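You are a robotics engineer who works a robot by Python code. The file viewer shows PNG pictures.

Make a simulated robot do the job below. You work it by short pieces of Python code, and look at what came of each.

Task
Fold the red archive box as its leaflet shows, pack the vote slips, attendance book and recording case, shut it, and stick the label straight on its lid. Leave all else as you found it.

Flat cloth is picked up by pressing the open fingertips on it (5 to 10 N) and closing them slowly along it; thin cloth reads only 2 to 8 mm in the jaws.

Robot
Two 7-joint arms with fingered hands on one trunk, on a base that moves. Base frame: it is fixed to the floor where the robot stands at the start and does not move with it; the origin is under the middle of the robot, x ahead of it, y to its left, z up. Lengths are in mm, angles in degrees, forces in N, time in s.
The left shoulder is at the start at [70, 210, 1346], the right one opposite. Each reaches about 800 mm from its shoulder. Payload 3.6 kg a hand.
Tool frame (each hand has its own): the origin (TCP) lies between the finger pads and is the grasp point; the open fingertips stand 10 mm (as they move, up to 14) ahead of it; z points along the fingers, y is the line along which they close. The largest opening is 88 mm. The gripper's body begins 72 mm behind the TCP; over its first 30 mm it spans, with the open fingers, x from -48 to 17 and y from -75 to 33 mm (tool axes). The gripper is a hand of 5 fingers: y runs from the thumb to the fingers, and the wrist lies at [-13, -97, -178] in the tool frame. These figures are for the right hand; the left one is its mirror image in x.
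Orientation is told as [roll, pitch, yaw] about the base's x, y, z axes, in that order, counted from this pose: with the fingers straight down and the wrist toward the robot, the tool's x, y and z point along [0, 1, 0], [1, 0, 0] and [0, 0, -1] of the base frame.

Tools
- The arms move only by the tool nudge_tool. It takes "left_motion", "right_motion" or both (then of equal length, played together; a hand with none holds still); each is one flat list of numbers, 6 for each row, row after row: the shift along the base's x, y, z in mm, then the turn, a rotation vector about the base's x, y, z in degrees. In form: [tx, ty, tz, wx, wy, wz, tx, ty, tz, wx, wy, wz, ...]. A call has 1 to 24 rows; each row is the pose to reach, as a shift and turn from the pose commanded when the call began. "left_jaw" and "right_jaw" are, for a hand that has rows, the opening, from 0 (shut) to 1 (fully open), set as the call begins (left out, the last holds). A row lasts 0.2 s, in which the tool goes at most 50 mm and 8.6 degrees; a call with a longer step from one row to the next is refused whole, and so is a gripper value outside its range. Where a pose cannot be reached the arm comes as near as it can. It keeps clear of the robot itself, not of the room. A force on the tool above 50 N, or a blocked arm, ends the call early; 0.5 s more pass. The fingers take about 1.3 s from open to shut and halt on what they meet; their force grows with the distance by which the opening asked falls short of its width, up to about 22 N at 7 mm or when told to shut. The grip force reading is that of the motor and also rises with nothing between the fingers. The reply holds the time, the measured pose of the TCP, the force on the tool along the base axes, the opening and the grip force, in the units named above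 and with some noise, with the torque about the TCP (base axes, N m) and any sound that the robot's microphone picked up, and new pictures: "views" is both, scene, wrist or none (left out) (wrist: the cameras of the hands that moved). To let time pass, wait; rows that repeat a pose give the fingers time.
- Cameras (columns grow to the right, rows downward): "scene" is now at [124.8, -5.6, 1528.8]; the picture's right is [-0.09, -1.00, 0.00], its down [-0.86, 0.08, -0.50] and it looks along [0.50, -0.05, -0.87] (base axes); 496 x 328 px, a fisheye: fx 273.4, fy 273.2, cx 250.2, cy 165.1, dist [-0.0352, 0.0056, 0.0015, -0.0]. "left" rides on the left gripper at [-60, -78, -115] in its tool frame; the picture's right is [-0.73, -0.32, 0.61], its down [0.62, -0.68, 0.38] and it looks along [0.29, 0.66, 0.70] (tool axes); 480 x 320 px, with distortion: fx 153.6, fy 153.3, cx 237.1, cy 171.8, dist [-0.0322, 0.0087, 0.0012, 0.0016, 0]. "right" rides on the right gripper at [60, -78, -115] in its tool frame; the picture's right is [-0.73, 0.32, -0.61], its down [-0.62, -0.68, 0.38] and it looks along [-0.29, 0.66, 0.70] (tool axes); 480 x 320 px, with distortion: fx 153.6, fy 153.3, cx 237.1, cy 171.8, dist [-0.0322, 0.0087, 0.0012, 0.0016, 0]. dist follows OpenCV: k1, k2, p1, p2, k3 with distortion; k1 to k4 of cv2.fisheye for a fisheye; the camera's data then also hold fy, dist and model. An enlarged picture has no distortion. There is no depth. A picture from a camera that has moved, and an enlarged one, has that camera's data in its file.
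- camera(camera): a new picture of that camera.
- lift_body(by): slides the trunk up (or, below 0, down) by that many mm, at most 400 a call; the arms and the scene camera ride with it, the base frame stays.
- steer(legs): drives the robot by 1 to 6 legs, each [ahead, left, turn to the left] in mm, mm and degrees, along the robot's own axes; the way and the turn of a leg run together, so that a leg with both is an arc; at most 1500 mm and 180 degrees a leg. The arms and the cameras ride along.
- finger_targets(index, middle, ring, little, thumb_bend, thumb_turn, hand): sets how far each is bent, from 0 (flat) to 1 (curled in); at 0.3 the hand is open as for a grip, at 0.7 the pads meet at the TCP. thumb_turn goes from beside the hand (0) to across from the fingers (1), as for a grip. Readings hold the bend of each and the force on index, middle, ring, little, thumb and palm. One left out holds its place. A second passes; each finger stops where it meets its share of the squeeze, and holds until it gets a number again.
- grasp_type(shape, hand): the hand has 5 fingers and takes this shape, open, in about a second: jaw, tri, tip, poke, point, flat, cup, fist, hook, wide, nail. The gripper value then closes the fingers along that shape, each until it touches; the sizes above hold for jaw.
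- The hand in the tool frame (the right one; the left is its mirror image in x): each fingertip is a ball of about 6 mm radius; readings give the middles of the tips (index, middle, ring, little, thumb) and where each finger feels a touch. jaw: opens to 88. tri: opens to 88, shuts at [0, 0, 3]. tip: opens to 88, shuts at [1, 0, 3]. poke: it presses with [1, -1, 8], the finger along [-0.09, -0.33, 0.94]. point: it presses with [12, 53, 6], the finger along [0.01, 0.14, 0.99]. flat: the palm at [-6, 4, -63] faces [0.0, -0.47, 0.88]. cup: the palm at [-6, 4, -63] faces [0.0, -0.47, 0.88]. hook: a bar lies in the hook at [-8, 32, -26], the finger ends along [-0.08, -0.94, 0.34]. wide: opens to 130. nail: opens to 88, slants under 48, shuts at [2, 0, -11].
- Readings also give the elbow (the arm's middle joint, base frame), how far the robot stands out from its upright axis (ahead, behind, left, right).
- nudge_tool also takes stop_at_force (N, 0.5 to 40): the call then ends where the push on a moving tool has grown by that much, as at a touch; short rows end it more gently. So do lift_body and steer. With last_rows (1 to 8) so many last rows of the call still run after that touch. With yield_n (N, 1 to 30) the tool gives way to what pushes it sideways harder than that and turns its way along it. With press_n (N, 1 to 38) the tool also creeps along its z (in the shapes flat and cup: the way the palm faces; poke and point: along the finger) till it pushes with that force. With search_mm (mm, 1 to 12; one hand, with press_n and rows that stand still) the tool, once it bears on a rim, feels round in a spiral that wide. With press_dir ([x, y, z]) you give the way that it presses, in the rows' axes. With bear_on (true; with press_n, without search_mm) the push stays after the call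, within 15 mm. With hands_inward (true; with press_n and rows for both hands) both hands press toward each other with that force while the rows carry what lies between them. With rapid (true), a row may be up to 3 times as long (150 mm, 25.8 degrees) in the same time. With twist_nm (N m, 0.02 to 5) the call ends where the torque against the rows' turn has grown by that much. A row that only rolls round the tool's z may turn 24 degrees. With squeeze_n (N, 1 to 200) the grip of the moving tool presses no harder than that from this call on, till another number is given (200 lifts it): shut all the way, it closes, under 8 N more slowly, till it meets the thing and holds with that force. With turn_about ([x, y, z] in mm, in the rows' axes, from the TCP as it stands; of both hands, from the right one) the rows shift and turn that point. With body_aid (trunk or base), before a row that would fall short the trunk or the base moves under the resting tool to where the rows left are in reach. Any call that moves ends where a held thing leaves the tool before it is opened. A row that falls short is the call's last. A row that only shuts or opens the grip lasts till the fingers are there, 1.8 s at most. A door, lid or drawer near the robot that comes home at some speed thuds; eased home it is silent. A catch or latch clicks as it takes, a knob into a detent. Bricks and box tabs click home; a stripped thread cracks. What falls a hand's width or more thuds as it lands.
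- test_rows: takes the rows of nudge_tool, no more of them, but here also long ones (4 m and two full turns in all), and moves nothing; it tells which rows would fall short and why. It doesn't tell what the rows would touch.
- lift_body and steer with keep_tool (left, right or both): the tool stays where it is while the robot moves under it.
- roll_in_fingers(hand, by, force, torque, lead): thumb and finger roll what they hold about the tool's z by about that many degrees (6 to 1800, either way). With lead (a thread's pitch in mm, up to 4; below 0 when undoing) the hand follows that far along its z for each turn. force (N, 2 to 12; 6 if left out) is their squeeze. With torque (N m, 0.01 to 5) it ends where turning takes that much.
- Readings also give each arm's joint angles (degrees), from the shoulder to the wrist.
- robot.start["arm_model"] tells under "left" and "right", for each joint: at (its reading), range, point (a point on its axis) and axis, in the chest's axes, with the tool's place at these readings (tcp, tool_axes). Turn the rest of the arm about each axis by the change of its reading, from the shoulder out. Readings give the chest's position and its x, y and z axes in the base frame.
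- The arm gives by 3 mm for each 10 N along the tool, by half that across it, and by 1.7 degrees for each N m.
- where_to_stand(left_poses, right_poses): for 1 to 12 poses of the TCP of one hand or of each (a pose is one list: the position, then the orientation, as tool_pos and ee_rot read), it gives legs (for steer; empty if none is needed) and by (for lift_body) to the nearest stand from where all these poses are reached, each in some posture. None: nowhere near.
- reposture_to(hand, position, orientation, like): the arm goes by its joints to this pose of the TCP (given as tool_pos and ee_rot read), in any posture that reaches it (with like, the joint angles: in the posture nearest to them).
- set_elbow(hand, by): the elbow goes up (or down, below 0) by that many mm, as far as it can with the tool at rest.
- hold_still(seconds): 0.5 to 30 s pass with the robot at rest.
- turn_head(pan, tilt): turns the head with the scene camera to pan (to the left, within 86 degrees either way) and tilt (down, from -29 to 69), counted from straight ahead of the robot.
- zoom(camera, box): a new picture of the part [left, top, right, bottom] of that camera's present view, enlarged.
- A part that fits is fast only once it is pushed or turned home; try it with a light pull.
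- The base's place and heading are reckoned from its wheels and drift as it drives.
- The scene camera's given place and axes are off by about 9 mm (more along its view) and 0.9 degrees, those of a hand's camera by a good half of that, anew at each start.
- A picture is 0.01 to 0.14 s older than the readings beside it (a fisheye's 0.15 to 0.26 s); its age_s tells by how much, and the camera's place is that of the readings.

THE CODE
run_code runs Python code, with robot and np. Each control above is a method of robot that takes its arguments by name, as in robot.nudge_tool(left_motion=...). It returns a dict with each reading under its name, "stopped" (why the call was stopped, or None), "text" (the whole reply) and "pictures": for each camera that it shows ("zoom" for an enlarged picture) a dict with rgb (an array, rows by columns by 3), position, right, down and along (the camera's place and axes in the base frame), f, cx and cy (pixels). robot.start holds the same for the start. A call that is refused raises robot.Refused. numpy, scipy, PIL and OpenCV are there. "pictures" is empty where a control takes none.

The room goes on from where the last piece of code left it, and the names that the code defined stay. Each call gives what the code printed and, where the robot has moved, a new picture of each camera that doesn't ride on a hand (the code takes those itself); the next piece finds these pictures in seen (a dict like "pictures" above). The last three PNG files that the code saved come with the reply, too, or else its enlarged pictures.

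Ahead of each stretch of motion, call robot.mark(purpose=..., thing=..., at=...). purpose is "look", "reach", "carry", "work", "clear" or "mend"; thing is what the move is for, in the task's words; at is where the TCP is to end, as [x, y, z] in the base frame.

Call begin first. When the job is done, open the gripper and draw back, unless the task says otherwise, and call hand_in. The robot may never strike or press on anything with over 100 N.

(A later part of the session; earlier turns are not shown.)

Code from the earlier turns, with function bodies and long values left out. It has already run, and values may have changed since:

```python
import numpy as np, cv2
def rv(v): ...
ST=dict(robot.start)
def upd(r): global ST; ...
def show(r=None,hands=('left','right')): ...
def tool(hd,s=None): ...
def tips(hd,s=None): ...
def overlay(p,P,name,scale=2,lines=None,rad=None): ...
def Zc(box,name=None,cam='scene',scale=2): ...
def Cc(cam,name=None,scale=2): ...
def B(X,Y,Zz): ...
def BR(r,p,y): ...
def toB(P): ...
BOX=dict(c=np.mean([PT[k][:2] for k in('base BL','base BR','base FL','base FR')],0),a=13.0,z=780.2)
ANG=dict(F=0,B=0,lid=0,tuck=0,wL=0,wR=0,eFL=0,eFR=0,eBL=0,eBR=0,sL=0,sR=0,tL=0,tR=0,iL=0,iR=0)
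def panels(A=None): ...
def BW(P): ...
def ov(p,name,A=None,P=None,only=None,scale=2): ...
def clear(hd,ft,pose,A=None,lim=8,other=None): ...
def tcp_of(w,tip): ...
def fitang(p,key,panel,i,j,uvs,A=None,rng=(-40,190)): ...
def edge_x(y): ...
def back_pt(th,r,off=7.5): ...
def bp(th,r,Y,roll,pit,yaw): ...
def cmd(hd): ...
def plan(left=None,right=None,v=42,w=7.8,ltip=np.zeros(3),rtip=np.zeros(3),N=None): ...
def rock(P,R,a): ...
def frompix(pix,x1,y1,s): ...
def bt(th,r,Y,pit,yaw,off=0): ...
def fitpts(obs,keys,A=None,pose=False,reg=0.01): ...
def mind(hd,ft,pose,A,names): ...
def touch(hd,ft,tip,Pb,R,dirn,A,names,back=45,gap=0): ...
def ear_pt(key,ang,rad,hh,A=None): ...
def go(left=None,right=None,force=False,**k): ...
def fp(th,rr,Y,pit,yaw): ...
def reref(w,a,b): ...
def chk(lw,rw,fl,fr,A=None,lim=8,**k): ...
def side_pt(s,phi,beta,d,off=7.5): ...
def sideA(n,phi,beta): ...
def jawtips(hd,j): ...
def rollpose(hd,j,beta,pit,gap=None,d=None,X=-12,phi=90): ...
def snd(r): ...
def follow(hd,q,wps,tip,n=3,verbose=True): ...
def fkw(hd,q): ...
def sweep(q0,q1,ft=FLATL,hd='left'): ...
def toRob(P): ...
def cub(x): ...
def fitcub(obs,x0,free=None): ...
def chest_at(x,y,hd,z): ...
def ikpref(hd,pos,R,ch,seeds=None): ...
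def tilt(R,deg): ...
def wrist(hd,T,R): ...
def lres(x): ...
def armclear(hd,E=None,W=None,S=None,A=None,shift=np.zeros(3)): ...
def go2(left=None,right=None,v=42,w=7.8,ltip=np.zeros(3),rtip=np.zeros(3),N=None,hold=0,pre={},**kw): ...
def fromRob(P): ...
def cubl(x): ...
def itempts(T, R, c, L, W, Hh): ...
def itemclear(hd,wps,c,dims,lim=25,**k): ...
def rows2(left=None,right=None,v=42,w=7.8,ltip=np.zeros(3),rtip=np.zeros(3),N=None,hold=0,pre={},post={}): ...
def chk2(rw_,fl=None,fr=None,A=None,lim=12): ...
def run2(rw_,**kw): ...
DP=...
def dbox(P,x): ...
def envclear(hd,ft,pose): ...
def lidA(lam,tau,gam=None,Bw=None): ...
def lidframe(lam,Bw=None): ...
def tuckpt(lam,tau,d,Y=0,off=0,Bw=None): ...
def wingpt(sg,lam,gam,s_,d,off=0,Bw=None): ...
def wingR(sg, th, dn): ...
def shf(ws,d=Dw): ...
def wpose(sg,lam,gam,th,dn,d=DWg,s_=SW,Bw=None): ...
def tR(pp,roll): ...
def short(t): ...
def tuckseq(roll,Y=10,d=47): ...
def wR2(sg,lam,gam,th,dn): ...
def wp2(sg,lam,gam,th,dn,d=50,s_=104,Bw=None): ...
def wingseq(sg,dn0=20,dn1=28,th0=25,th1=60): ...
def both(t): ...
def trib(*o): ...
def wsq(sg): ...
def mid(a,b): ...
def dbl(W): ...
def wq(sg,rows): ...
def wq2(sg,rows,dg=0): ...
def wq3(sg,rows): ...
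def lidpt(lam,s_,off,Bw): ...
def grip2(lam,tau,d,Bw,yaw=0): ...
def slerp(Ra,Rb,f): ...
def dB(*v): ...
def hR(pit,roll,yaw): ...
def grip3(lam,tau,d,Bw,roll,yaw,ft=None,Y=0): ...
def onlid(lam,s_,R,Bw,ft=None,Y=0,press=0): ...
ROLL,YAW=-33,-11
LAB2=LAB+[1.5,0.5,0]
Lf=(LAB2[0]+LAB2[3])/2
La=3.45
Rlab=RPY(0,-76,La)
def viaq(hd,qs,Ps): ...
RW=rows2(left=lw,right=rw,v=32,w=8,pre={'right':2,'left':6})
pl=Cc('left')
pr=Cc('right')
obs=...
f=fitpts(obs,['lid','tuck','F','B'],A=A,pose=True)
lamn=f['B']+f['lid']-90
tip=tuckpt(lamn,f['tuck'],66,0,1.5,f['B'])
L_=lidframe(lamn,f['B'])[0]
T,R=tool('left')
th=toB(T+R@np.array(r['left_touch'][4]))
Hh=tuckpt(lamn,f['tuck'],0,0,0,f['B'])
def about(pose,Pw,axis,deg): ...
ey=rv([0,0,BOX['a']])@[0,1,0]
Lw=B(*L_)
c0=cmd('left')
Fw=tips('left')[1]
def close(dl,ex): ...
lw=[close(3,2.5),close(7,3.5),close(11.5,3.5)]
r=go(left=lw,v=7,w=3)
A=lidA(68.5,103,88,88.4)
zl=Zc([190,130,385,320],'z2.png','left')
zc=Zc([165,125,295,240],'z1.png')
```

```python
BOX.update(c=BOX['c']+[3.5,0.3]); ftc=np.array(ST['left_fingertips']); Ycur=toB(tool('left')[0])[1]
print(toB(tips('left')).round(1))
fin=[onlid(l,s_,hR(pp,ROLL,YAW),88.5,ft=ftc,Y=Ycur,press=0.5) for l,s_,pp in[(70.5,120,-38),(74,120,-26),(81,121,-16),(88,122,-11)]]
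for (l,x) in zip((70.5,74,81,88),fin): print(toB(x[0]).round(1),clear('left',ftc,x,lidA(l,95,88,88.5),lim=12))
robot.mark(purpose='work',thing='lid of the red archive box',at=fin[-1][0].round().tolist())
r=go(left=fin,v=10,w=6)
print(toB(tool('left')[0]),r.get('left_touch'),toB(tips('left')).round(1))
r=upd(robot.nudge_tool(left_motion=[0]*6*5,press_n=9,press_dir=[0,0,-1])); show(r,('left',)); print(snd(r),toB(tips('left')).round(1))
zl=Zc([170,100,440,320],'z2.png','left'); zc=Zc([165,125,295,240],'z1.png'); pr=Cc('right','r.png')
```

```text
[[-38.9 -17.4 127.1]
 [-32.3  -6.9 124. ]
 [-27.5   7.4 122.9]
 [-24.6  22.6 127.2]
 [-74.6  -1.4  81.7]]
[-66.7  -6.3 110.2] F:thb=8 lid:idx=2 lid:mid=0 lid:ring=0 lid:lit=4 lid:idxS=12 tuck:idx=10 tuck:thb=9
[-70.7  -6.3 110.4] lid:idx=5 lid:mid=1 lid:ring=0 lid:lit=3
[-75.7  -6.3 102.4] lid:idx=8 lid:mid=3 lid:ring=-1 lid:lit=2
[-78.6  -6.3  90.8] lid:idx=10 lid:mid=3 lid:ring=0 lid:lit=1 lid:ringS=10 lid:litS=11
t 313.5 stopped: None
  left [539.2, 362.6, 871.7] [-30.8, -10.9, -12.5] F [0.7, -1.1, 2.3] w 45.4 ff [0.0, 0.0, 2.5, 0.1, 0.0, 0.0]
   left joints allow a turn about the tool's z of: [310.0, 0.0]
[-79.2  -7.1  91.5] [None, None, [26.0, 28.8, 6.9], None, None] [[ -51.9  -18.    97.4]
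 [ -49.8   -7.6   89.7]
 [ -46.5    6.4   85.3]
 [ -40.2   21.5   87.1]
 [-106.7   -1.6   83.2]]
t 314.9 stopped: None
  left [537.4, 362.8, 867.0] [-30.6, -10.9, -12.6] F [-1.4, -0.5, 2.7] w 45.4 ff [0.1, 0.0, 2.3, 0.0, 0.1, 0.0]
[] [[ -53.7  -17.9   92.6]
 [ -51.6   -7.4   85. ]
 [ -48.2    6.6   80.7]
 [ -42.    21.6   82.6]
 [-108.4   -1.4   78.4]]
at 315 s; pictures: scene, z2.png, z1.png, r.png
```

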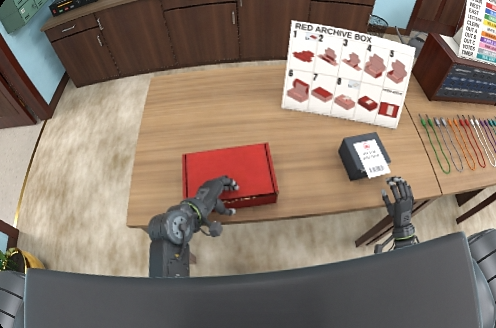

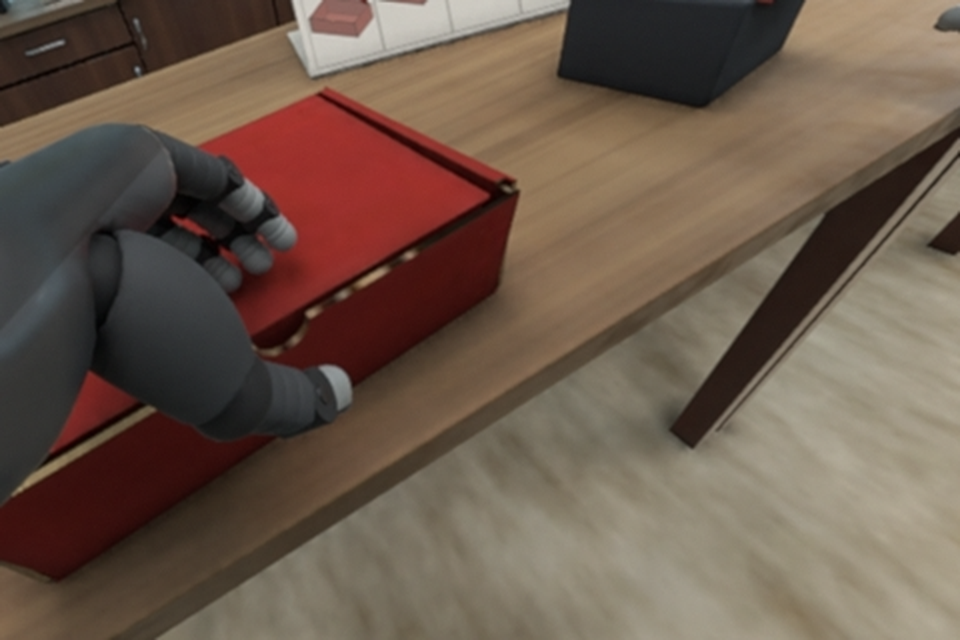

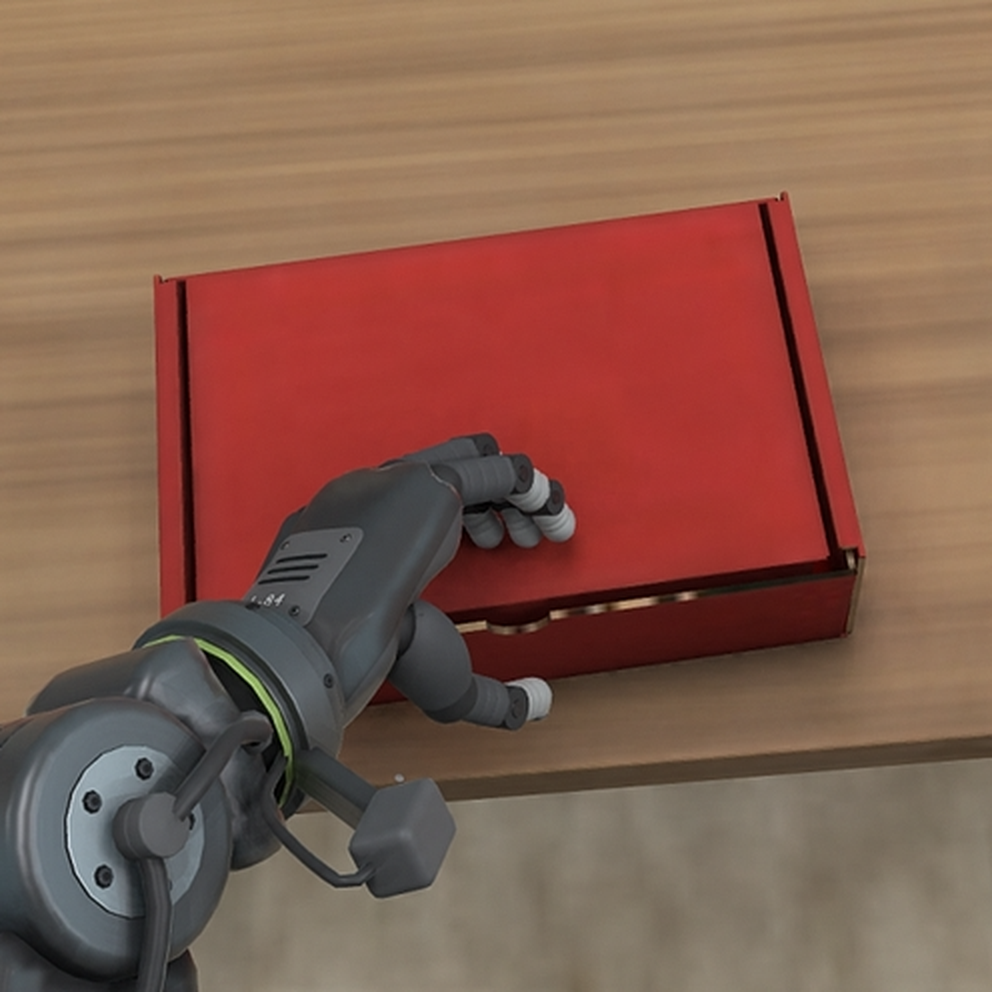

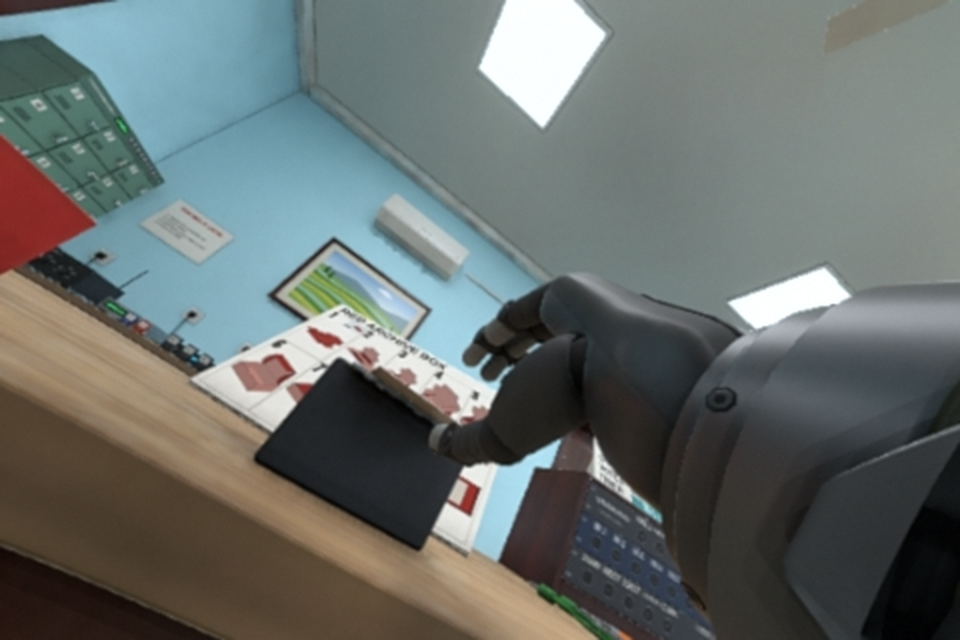

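```python
T,R=tool('left')
r=go(left=[(T+dB(0,0,-8),R)],v=3,stop_at_force=4)
print(toB(tips('left')).round(1),snd(r))
zl=Zc([170,100,440,320],'z2.png','left'); zc=Zc([165,125,295,240],'z1.png')
```

```text
t 316.1 stopped: stopped in row 2 (left hand): the force on the tool changed by as much as was asked; the commanded pose now lies on the row's line, as far along as the tool got
  left [537.6, 362.0, 865.8] [-30.5, -11.2, -12.3] F [-0.7, -1.3, 3.2] w 45.4 ff [0.1, 0.0, 3.3, 0.1, 0.0, 0.0]
   left joints allow a turn about the tool's z of: [310.0, 0.0] | stopped in row 2 (left hand): the force on the tool changed by as much as was asked; the commanded pose now lies on the row's line, as far along as the tool got
[[ -53.5  -18.5   91.6]
 [ -51.4   -8.    84. ]
 [ -46.6    5.2   80.2]
 [ -41.9   21.    81.6]
 [-108.2   -2.3   77.1]] ["stopped in row 2 (left hand): the force on the tool changed by as much as was asked; the commanded pose now lies on the row's line, as far along as the tool got"]
at 316 s; pictures: scene, z2.png, z1.png
```

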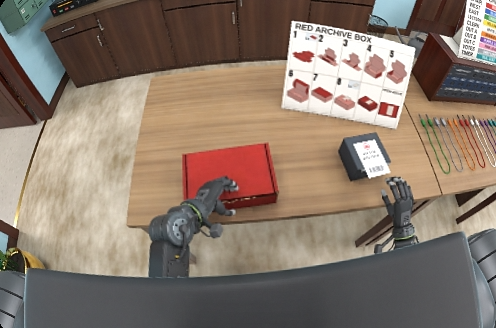

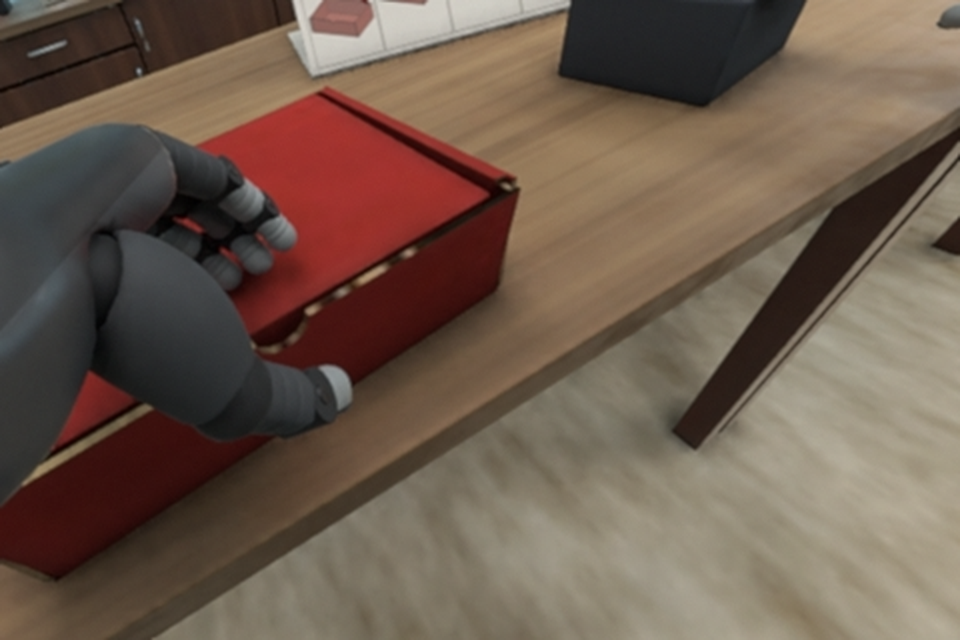

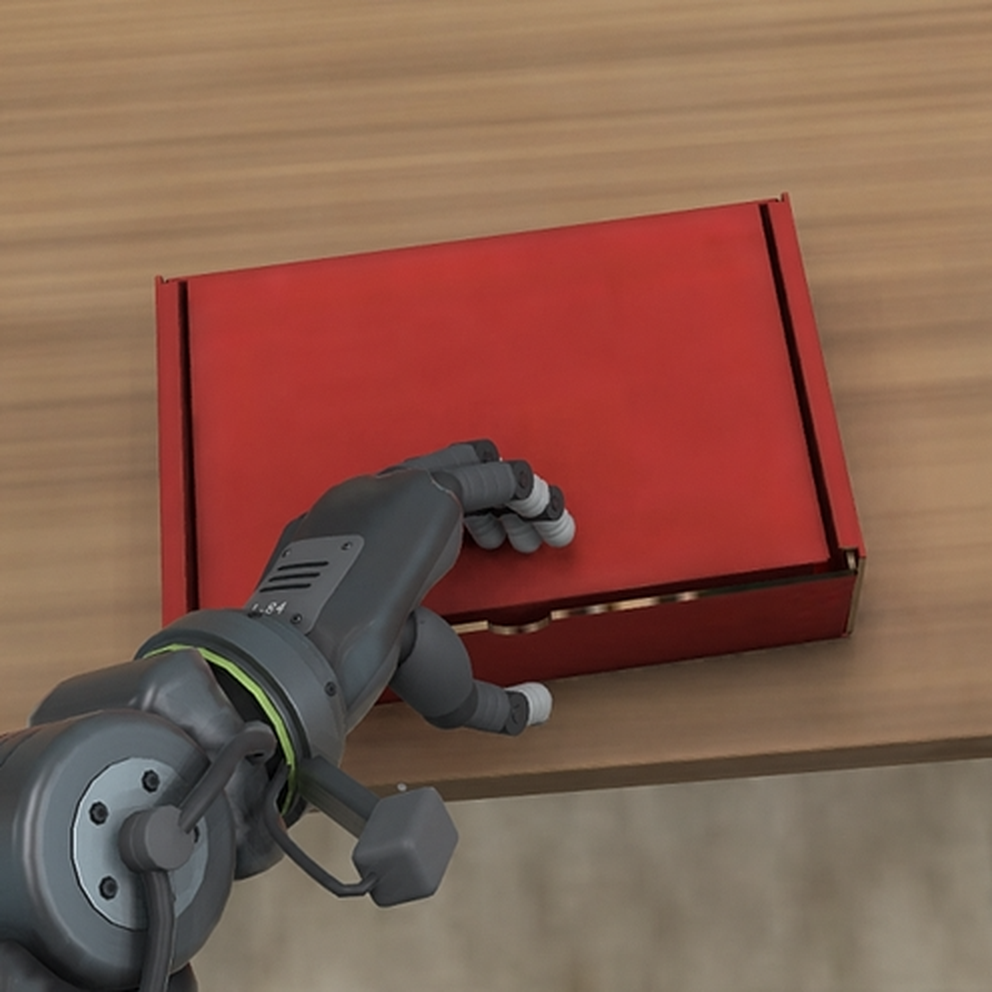

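```python
T,R=tool('left'); PL=np.array([0,-1.5,3.])
Tlab=Lf+rv([0,0,La])@[12,0,0]-Rlab@PL
lw=[(T+dB(2,2,16),R),(B(-25,70,125),hR(-22,-38,-22))]
print(envclear('right',jawtips('right',0.42),(Tlab,Rlab)),envclear('right',jawtips('right',0.0),(Tlab,Rlab)))
robot.mark(purpose='reach',thing='label',at=Tlab.round().tolist())
r=go(left=lw,right=[(Tlab,Rlab)],v=20)
zl=Zc([170,100,440,320],'z2.png','left'); zc=Zc([165,125,295,240],'z1.png'); pr=Zc([140,130,300,260],None,'right'); overlay(pr,None,'r.png',scale=2,lines=[np.r_[LAB2,LAB2[:1]]])
```

```text
(21, 244) (16, 241)
t 318.9 stopped: None
  left [595.8, 439.1, 905.9] [-29.6, -20.2, -24.4] F [-0.1, -0.4, -0.2] w 45.4 ff [0.1, 0.0, 0.0, 0.0, 0.0, 0.0]
  right [548.5, -44.0, 859.0] [0.5, -76.3, 2.8] F [0.6, 0.3, 0.1] w 36.5 ff [0.1, 0.0, 0.1, 0.1, 0.0, 0.0]
   left joints allow a turn about the tool's z of: [290.0, -20.0] | right joints allow a turn about the tool's z of: [90.0, -200.0]
at 319 s; pictures: scene, z2.png, z1.png, r.png
```

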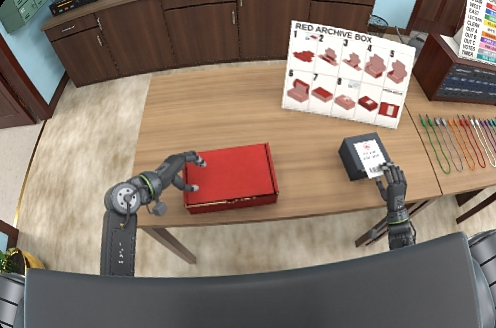

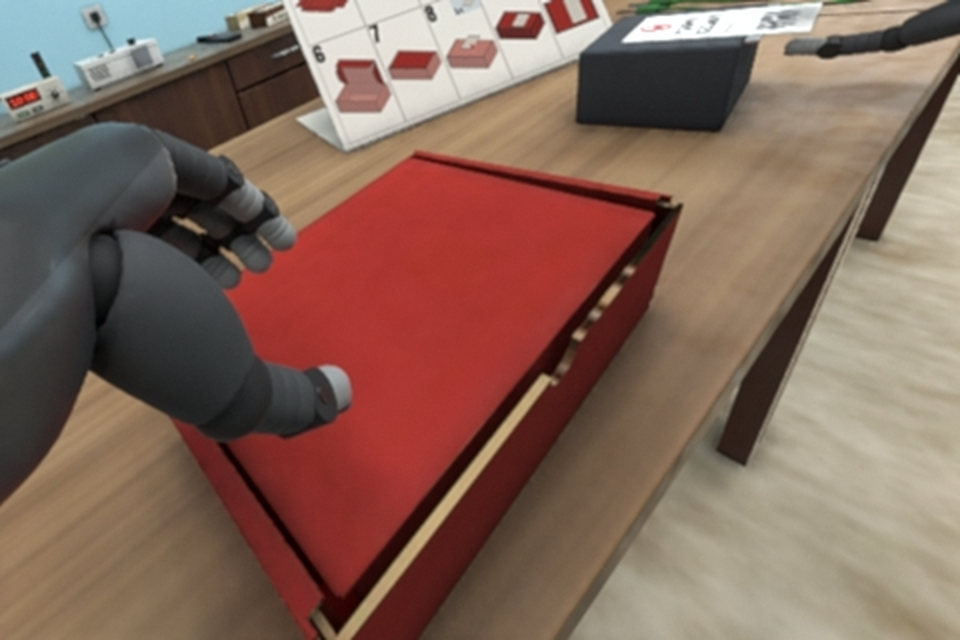

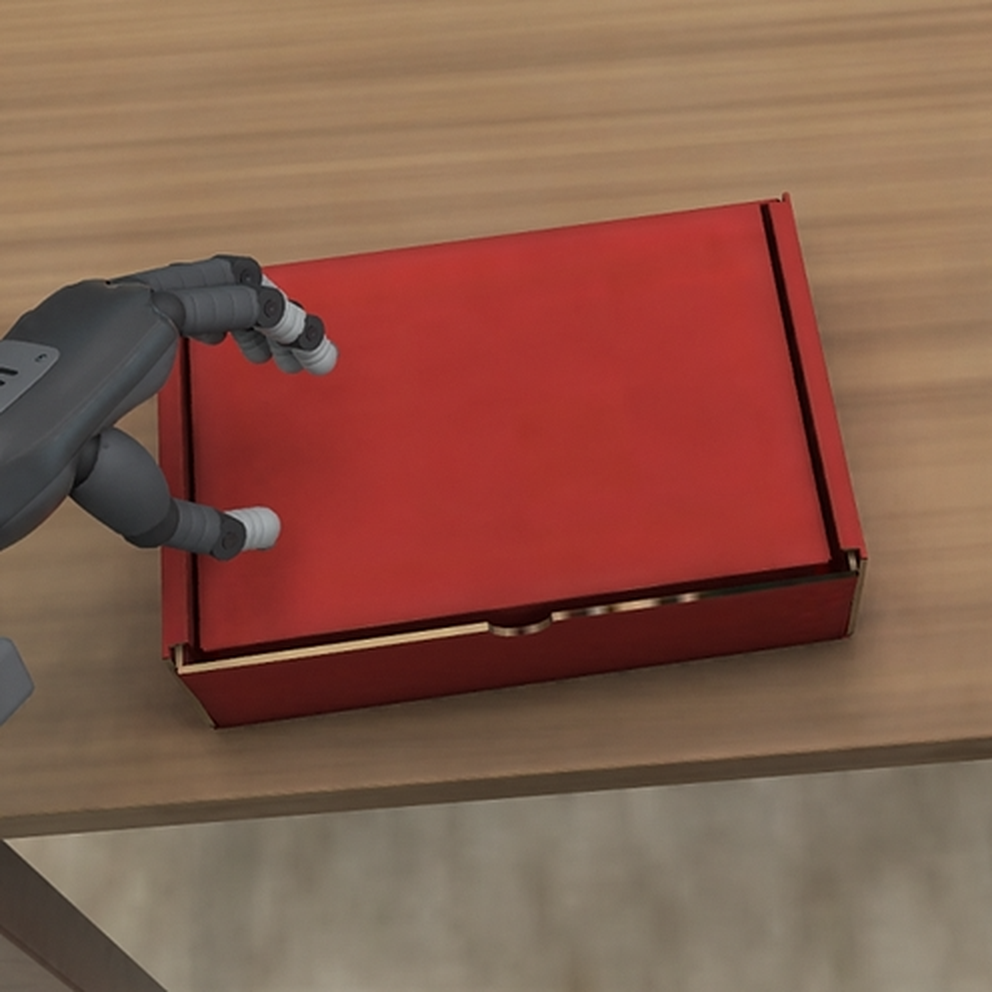

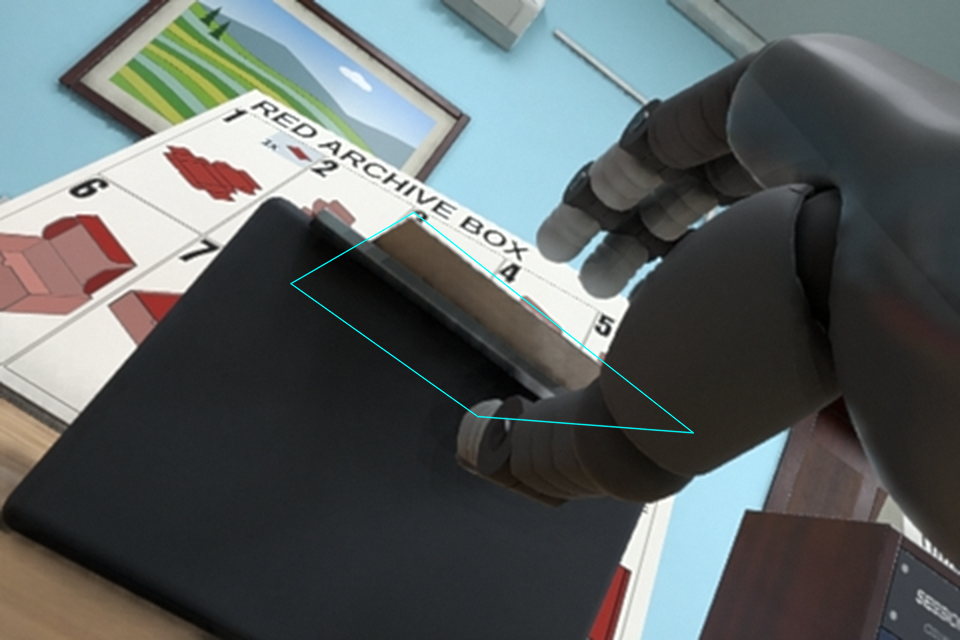

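```python
r=upd(robot.nudge_tool(right_motion=[0,0,-1,0,0,0],right_jaw=0.0,squeeze_n=9)); show(r,('right',)); print(snd(r),r.get('right_touch'),r['right_torque'],r['right_fingertips'])
pr=Zc([140,130,300,260],None,'right'); overlay(pr,None,'r.png',scale=2,lines=[np.r_[LAB2,LAB2[:1]]])
ls=Zc([335,125,410,195]); overlay(ls,None,'z1.png',scale=2,lines=[np.r_[LAB2,LAB2[:1]]])
zl=Zc([310,70,470,150],'z2.png','left')
```

```text
t 319.6 stopped: None
  right [548.9, -43.8, 856.6] [0.5, -76.3, 2.8] F [0.2, 0.4, 1.1] w 23.7 ff [0.0, 0.1, 0.0, 0.0, 0.0, 0.0]
[] None [0.0, 0.02, 0.01] [[5.7, 17.1, 3.4], [-9.0, 15.8, 3.1], [-23.4, 15.9, -0.1], [-36.0, 17.9, -9.9], [0.2, -17.9, 2.2]]
at 320 s; pictures: scene, r.png, z1.png, z2.png
```

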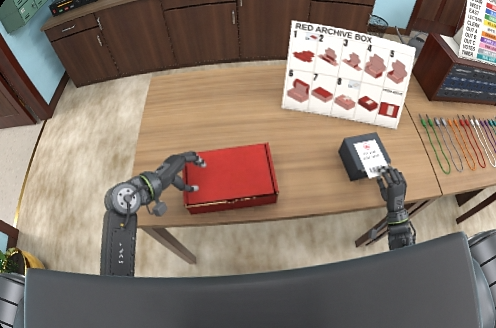

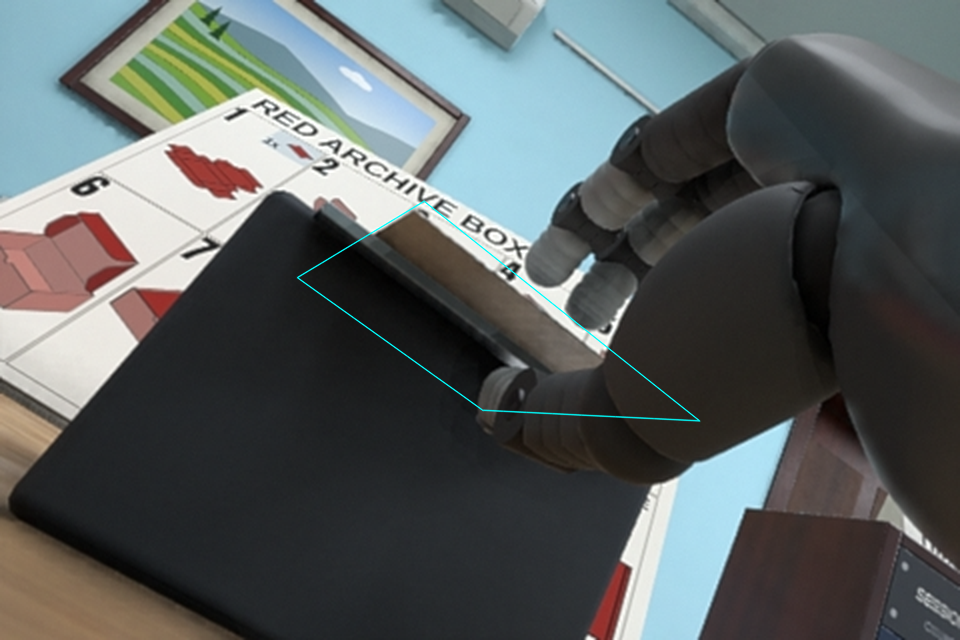

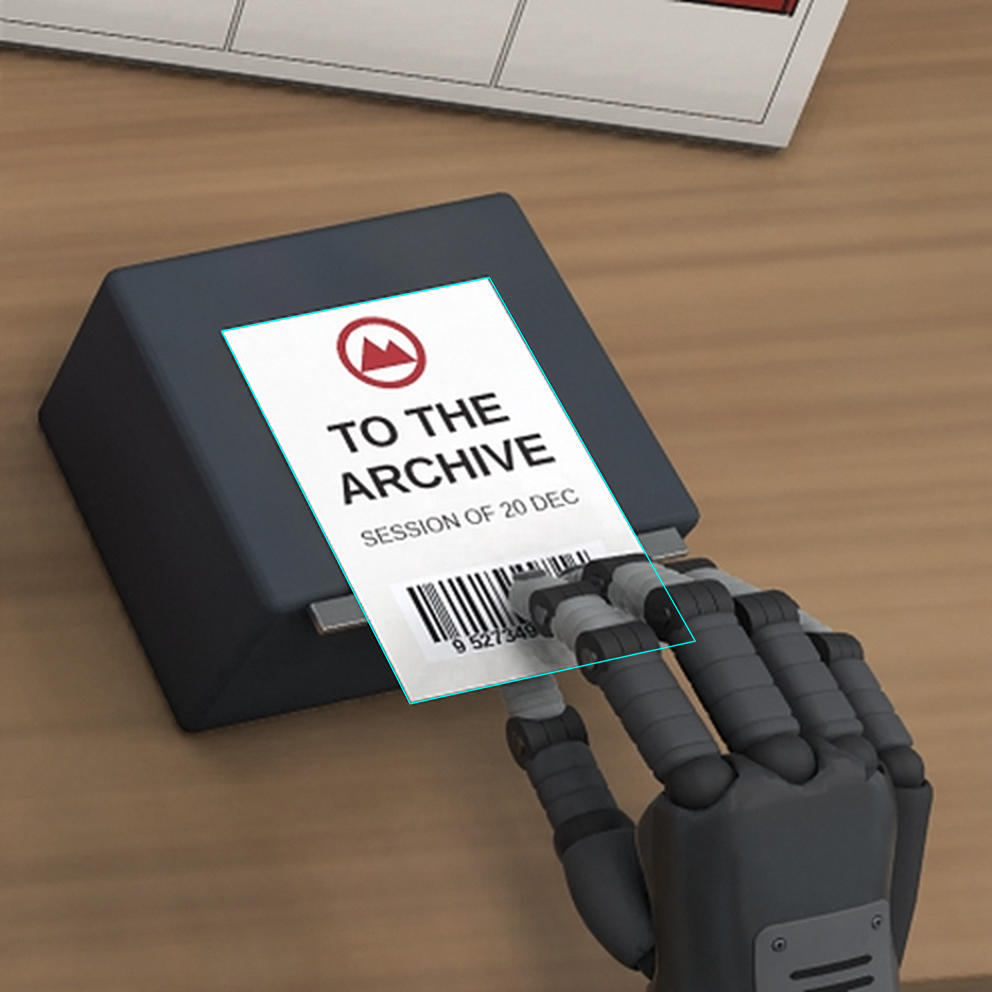

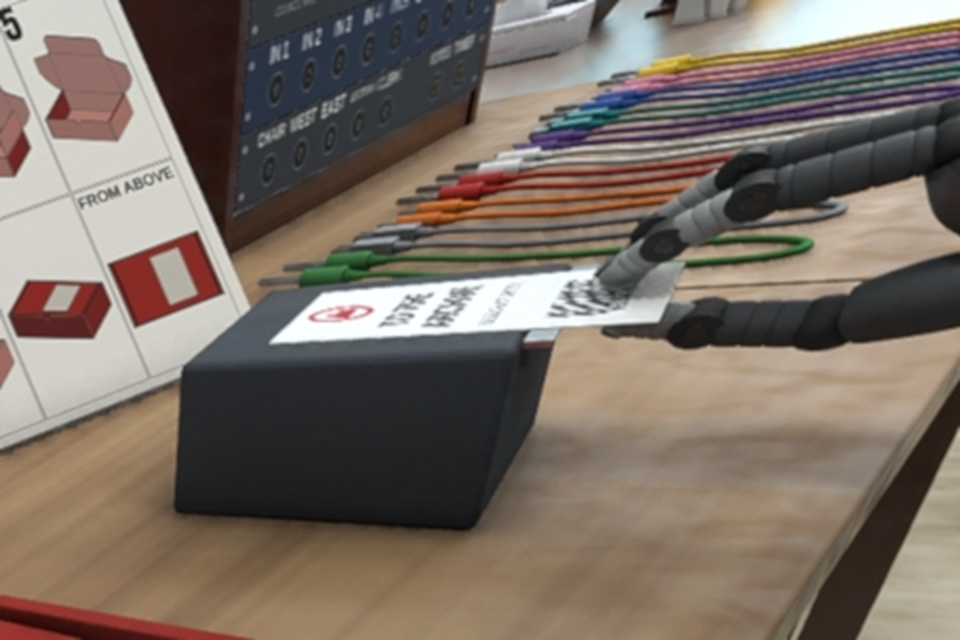

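```python
r=upd(robot.nudge_tool(right_motion=[0]*6*4)); show(r,('right',)); print(snd(r),r.get('right_touch'),r['right_torque'],r['right_fingertips'])
pr=Zc([140,130,300,260],None,'right'); overlay(pr,None,'r.png',scale=2,lines=[np.r_[LAB2,LAB2[:1]]])
ls=Zc([335,125,410,195]); overlay(ls,None,'z1.png',scale=2,lines=[np.r_[LAB2,LAB2[:1]]])
zl=Zc([310,70,470,150],'z2.png','left')
```

```text
t 321.4 stopped: None
  right [549.0, -43.7, 856.9] [-0.2, -76.2, 3.5] F [1.1, -0.3, 3.1] w 0.1 ff [3.1, 4.0, 1.8, 0.6, 7.6, 0.0]
[] [[3.5, -0.4, 4.4], [-9.4, 0.3, 5.3], [-23.3, -0.8, 0.9], [-35.6, -4.8, -7.7], [0.0, -2.4, 0.5]] [-0.06, -0.05, -0.01] [[4.2, 2.6, 3.0], [-9.0, 3.7, 3.8], [-22.9, 2.0, 0.0], [-35.2, -0.1, -10.3], [0.7, -5.7, 1.9]]
at 321 s; pictures: scene, r.png, z1.png, z2.png
```

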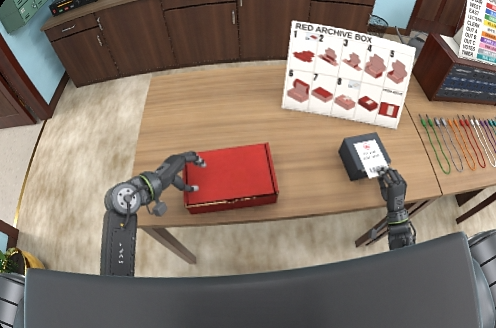

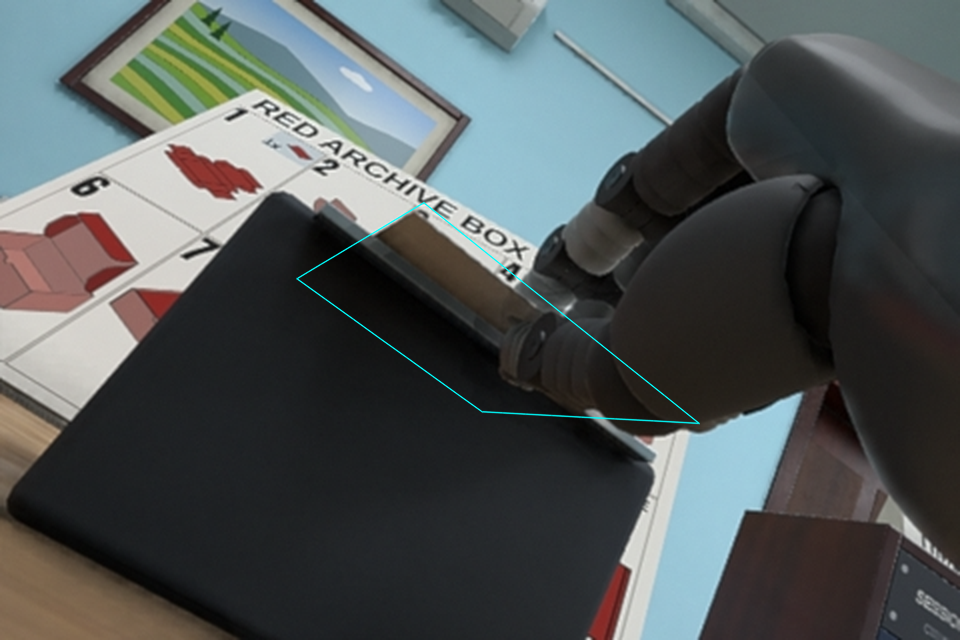

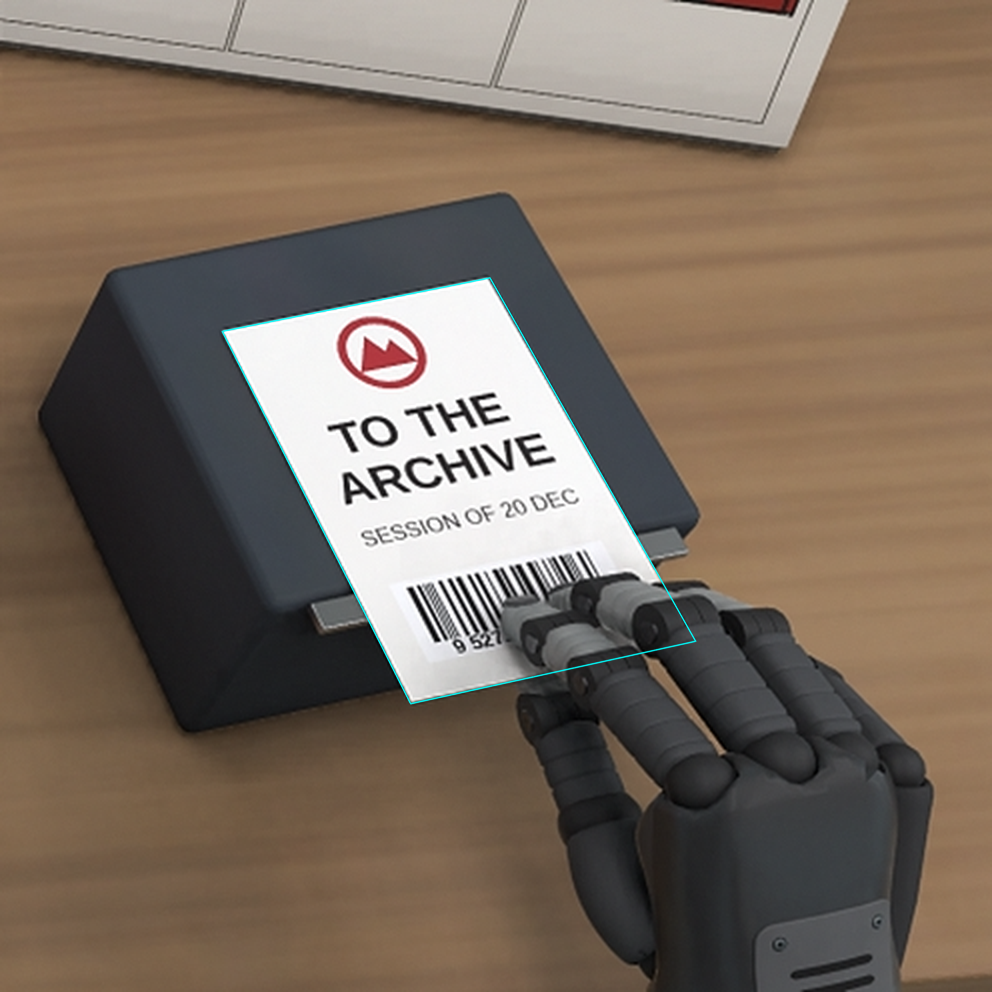

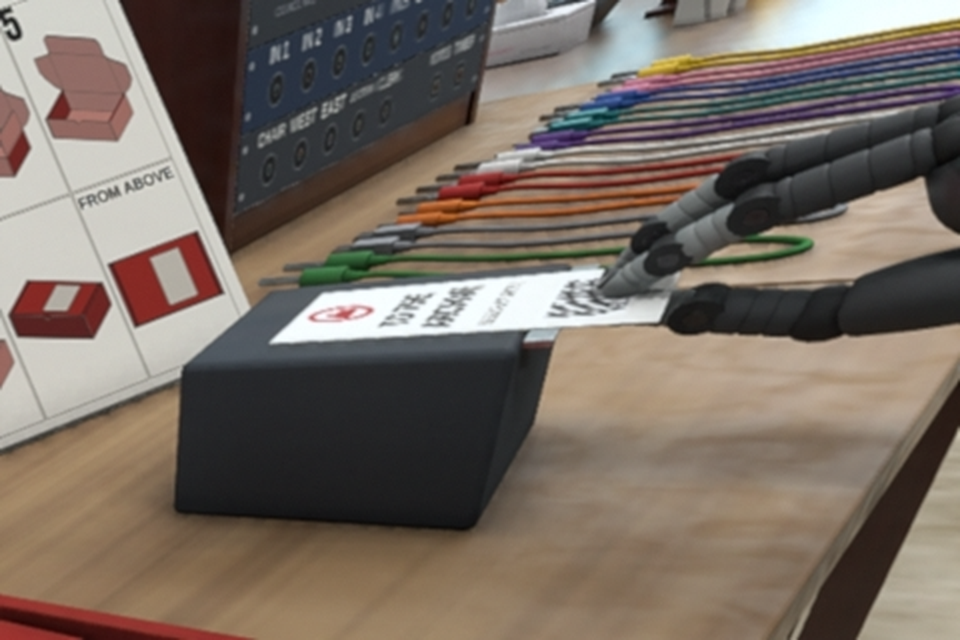

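```python
T,R=tool('right'); u=rv([0,0,La])
robot.mark(purpose='work',thing='label',at=(T+u@[-22,0,26]).round().tolist())
r=go(right=[(T+u@[-6,0,5],R),(T+u@[-20,0,24],R)],v=6,stop_at_force=9)
print(r.get('right_touch'),r['right_torque'])
ls=Zc([335,125,410,195]); overlay(ls,None,'z1.png',scale=2,lines=[np.r_[LAB2,LAB2[:1]]]+cubl(DP))
zl=Zc([310,70,470,150],'z2.png','left'); pr=Zc([140,130,300,260],'r.png','right')
```

```text
t 323.3 stopped: None
  right [527.3, -43.3, 878.8] [0.4, -76.1, 2.9] F [0.6, -0.3, 0.7] w 0.1 ff [4.4, 2.6, 0.1, 0.1, 7.1, 0.1]
   right joints allow a turn about the tool's z of: [90.0, -200.0]
[[4.6, 1.0, 2.3], [-7.9, -1.6, 4.3], None, None, [0.1, -0.2, 1.7]] [0.02, 0.0, -0.01]
at 323 s; pictures: scene, z1.png, z2.png, r.png
```

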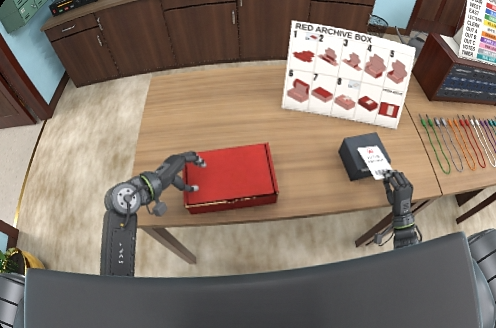

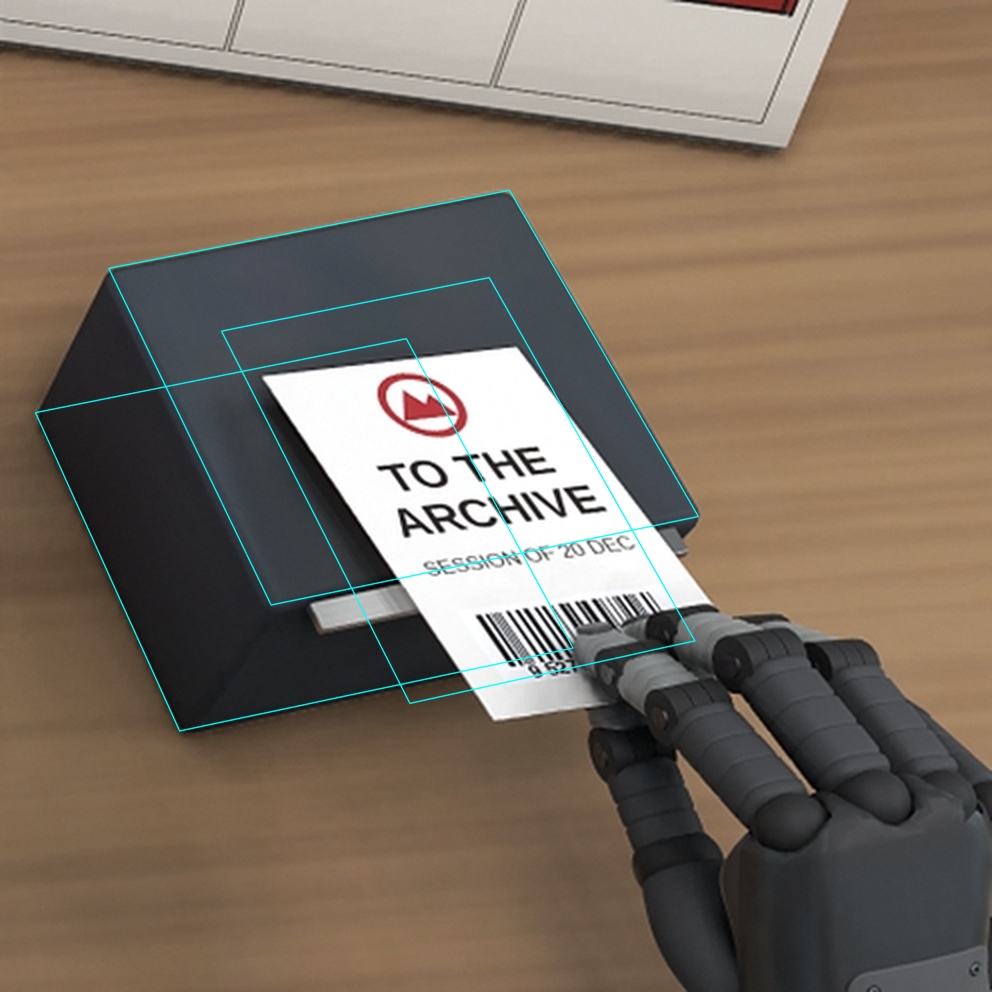

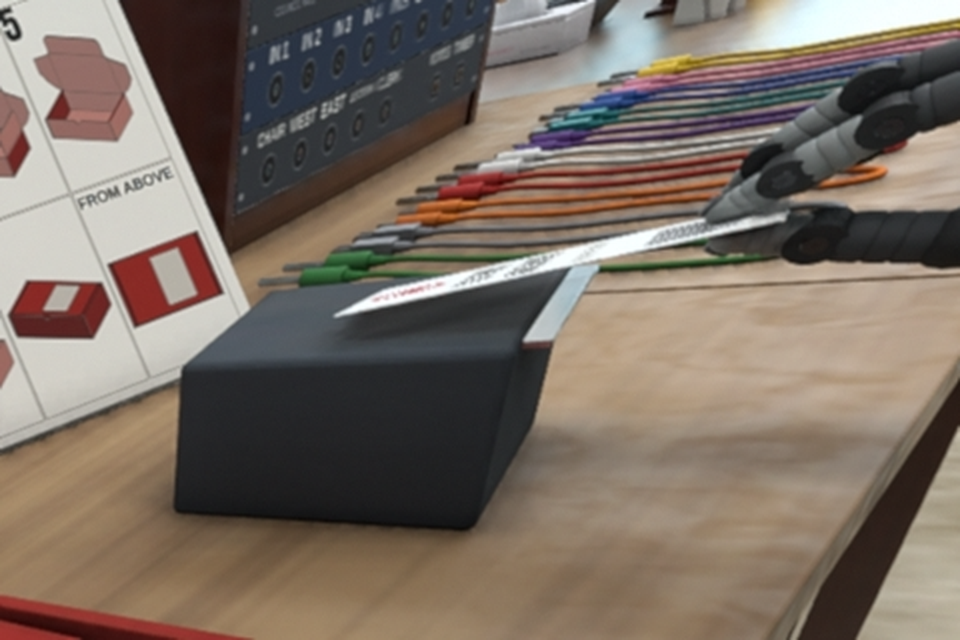

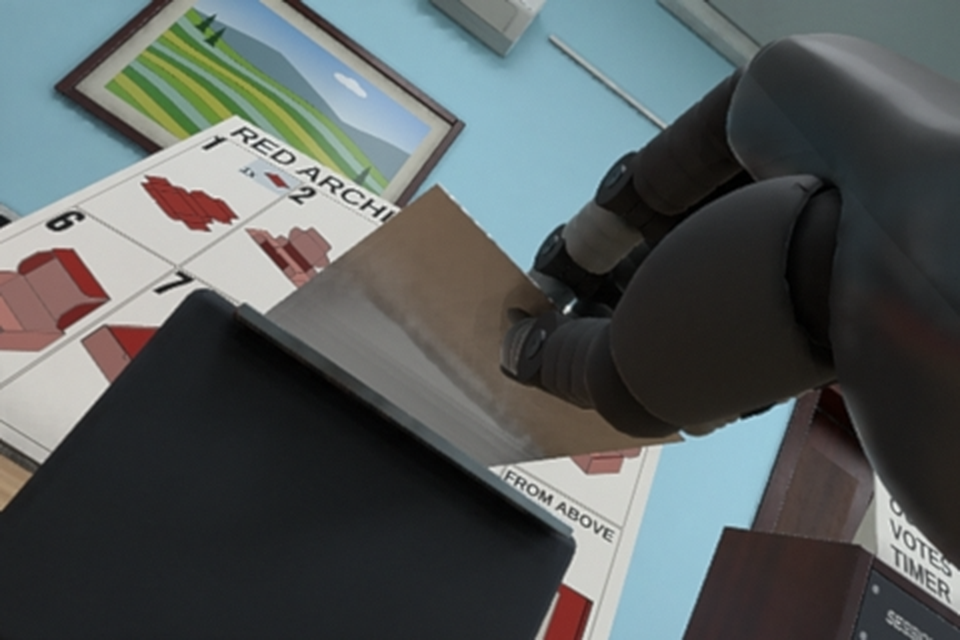

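```python
obs=[(zc,(217,726),'F',3),(zc,(848,636),'F',0),(zc,(164,657),'sL',3),(zc,(866,557),'sR',3),(zc,(786,194),'sR',2),(zc,(300,655),'F',1,2),(zc,(750,588),'F',1,2),(zc,(400,252),'B',1,2),(zc,(700,210),'B',1,2),(zc,(201,648),'lid',2),(zc,(829,560),'lid',1)]
f=fitpts(obs,['F','B','lid'],A=lidA(90,90,88,89),pose=True); ANG.update(lidA(90,90,88,f['B'])); ANG.update(f); print(f['B']+f['lid']-90)
T,R=tool('right'); Rh=BR(0,-76,0)
rw=[(T+[-6,6,32],R),(np.array([535,120,932.]),BR(0,-76,2)),(B(-46,-60,140),Rh),(B(-46,-20,128),Rh)]
RW=rows2(right=rw,v=36)
t=chk2(RW,lim=20)
if 'every row' in t:
    robot.mark(purpose='carry',thing='label',at=B(-46,-20,92).round().tolist())
    r=run2(RW); print(r.get('right_touch'),ST['right_joint angles'])
    zc=Zc([175,125,295,235],'z1.png'); zl=Zc([200,110,400,290],'z2.png','left'); zr=Zc([140,120,300,270],'z3.png','right')
```

```text
{'F': 85.0, 'B': 90.3, 'lid': 91.0} res [ 2.5 -0.6 -3.3 -0.3  1.2  0.6 -0.9  0.8 -0.3  0.3 -0.4  0.4  0.   0.9  1.1 -0.2 -0.5 -0.5] {'c': array([620.7, 367.8]), 'a': np.float64(-0.7788042046982581), 'z': 780.2}
91.30000000000001
0 L other:thb-cam=453 | R 
1 L other:thb-cam=432 | R 
2 L other:thb-cam=399 | R 
3 L other:thb-cam=368 | R 
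4 L other:thb-cam=336 | R 
5 L other:thb-cam=305 | R 
6 L other:idx-idx=273 | R 
7 L other:idx-idx=239 | R 
8 L other:idx-idx=206 | R 
9 L other:idx-idx=172 | R 
10 L other:idx-idx=139 | R 
11 L other:idx-idx=106 | R 
12 L other:idx-idx=82 | R 
13 L other:idx-idx=70 | R 
every row is in reach
t 327.3 stopped: None
  right [577.8, 348.7, 909.5] [-0.8, -76.1, 0.2] F [1.2, 0.6, -0.5] w 0.1 ff [4.6, 2.4, 0.3, 0.0, 7.3, 0.2]
   []
[[6.3, -0.3, 3.2], [-8.1, -1.9, 2.9], [-21.5, -3.6, -0.6], None, [-0.4, -0.6, 2.2]] [-17.0, -4.0, -33.2, 82.4, 24.9, 53.1, -39.5]
at 327 s; pictures: scene, z1.png, z2.png, z3.png
```

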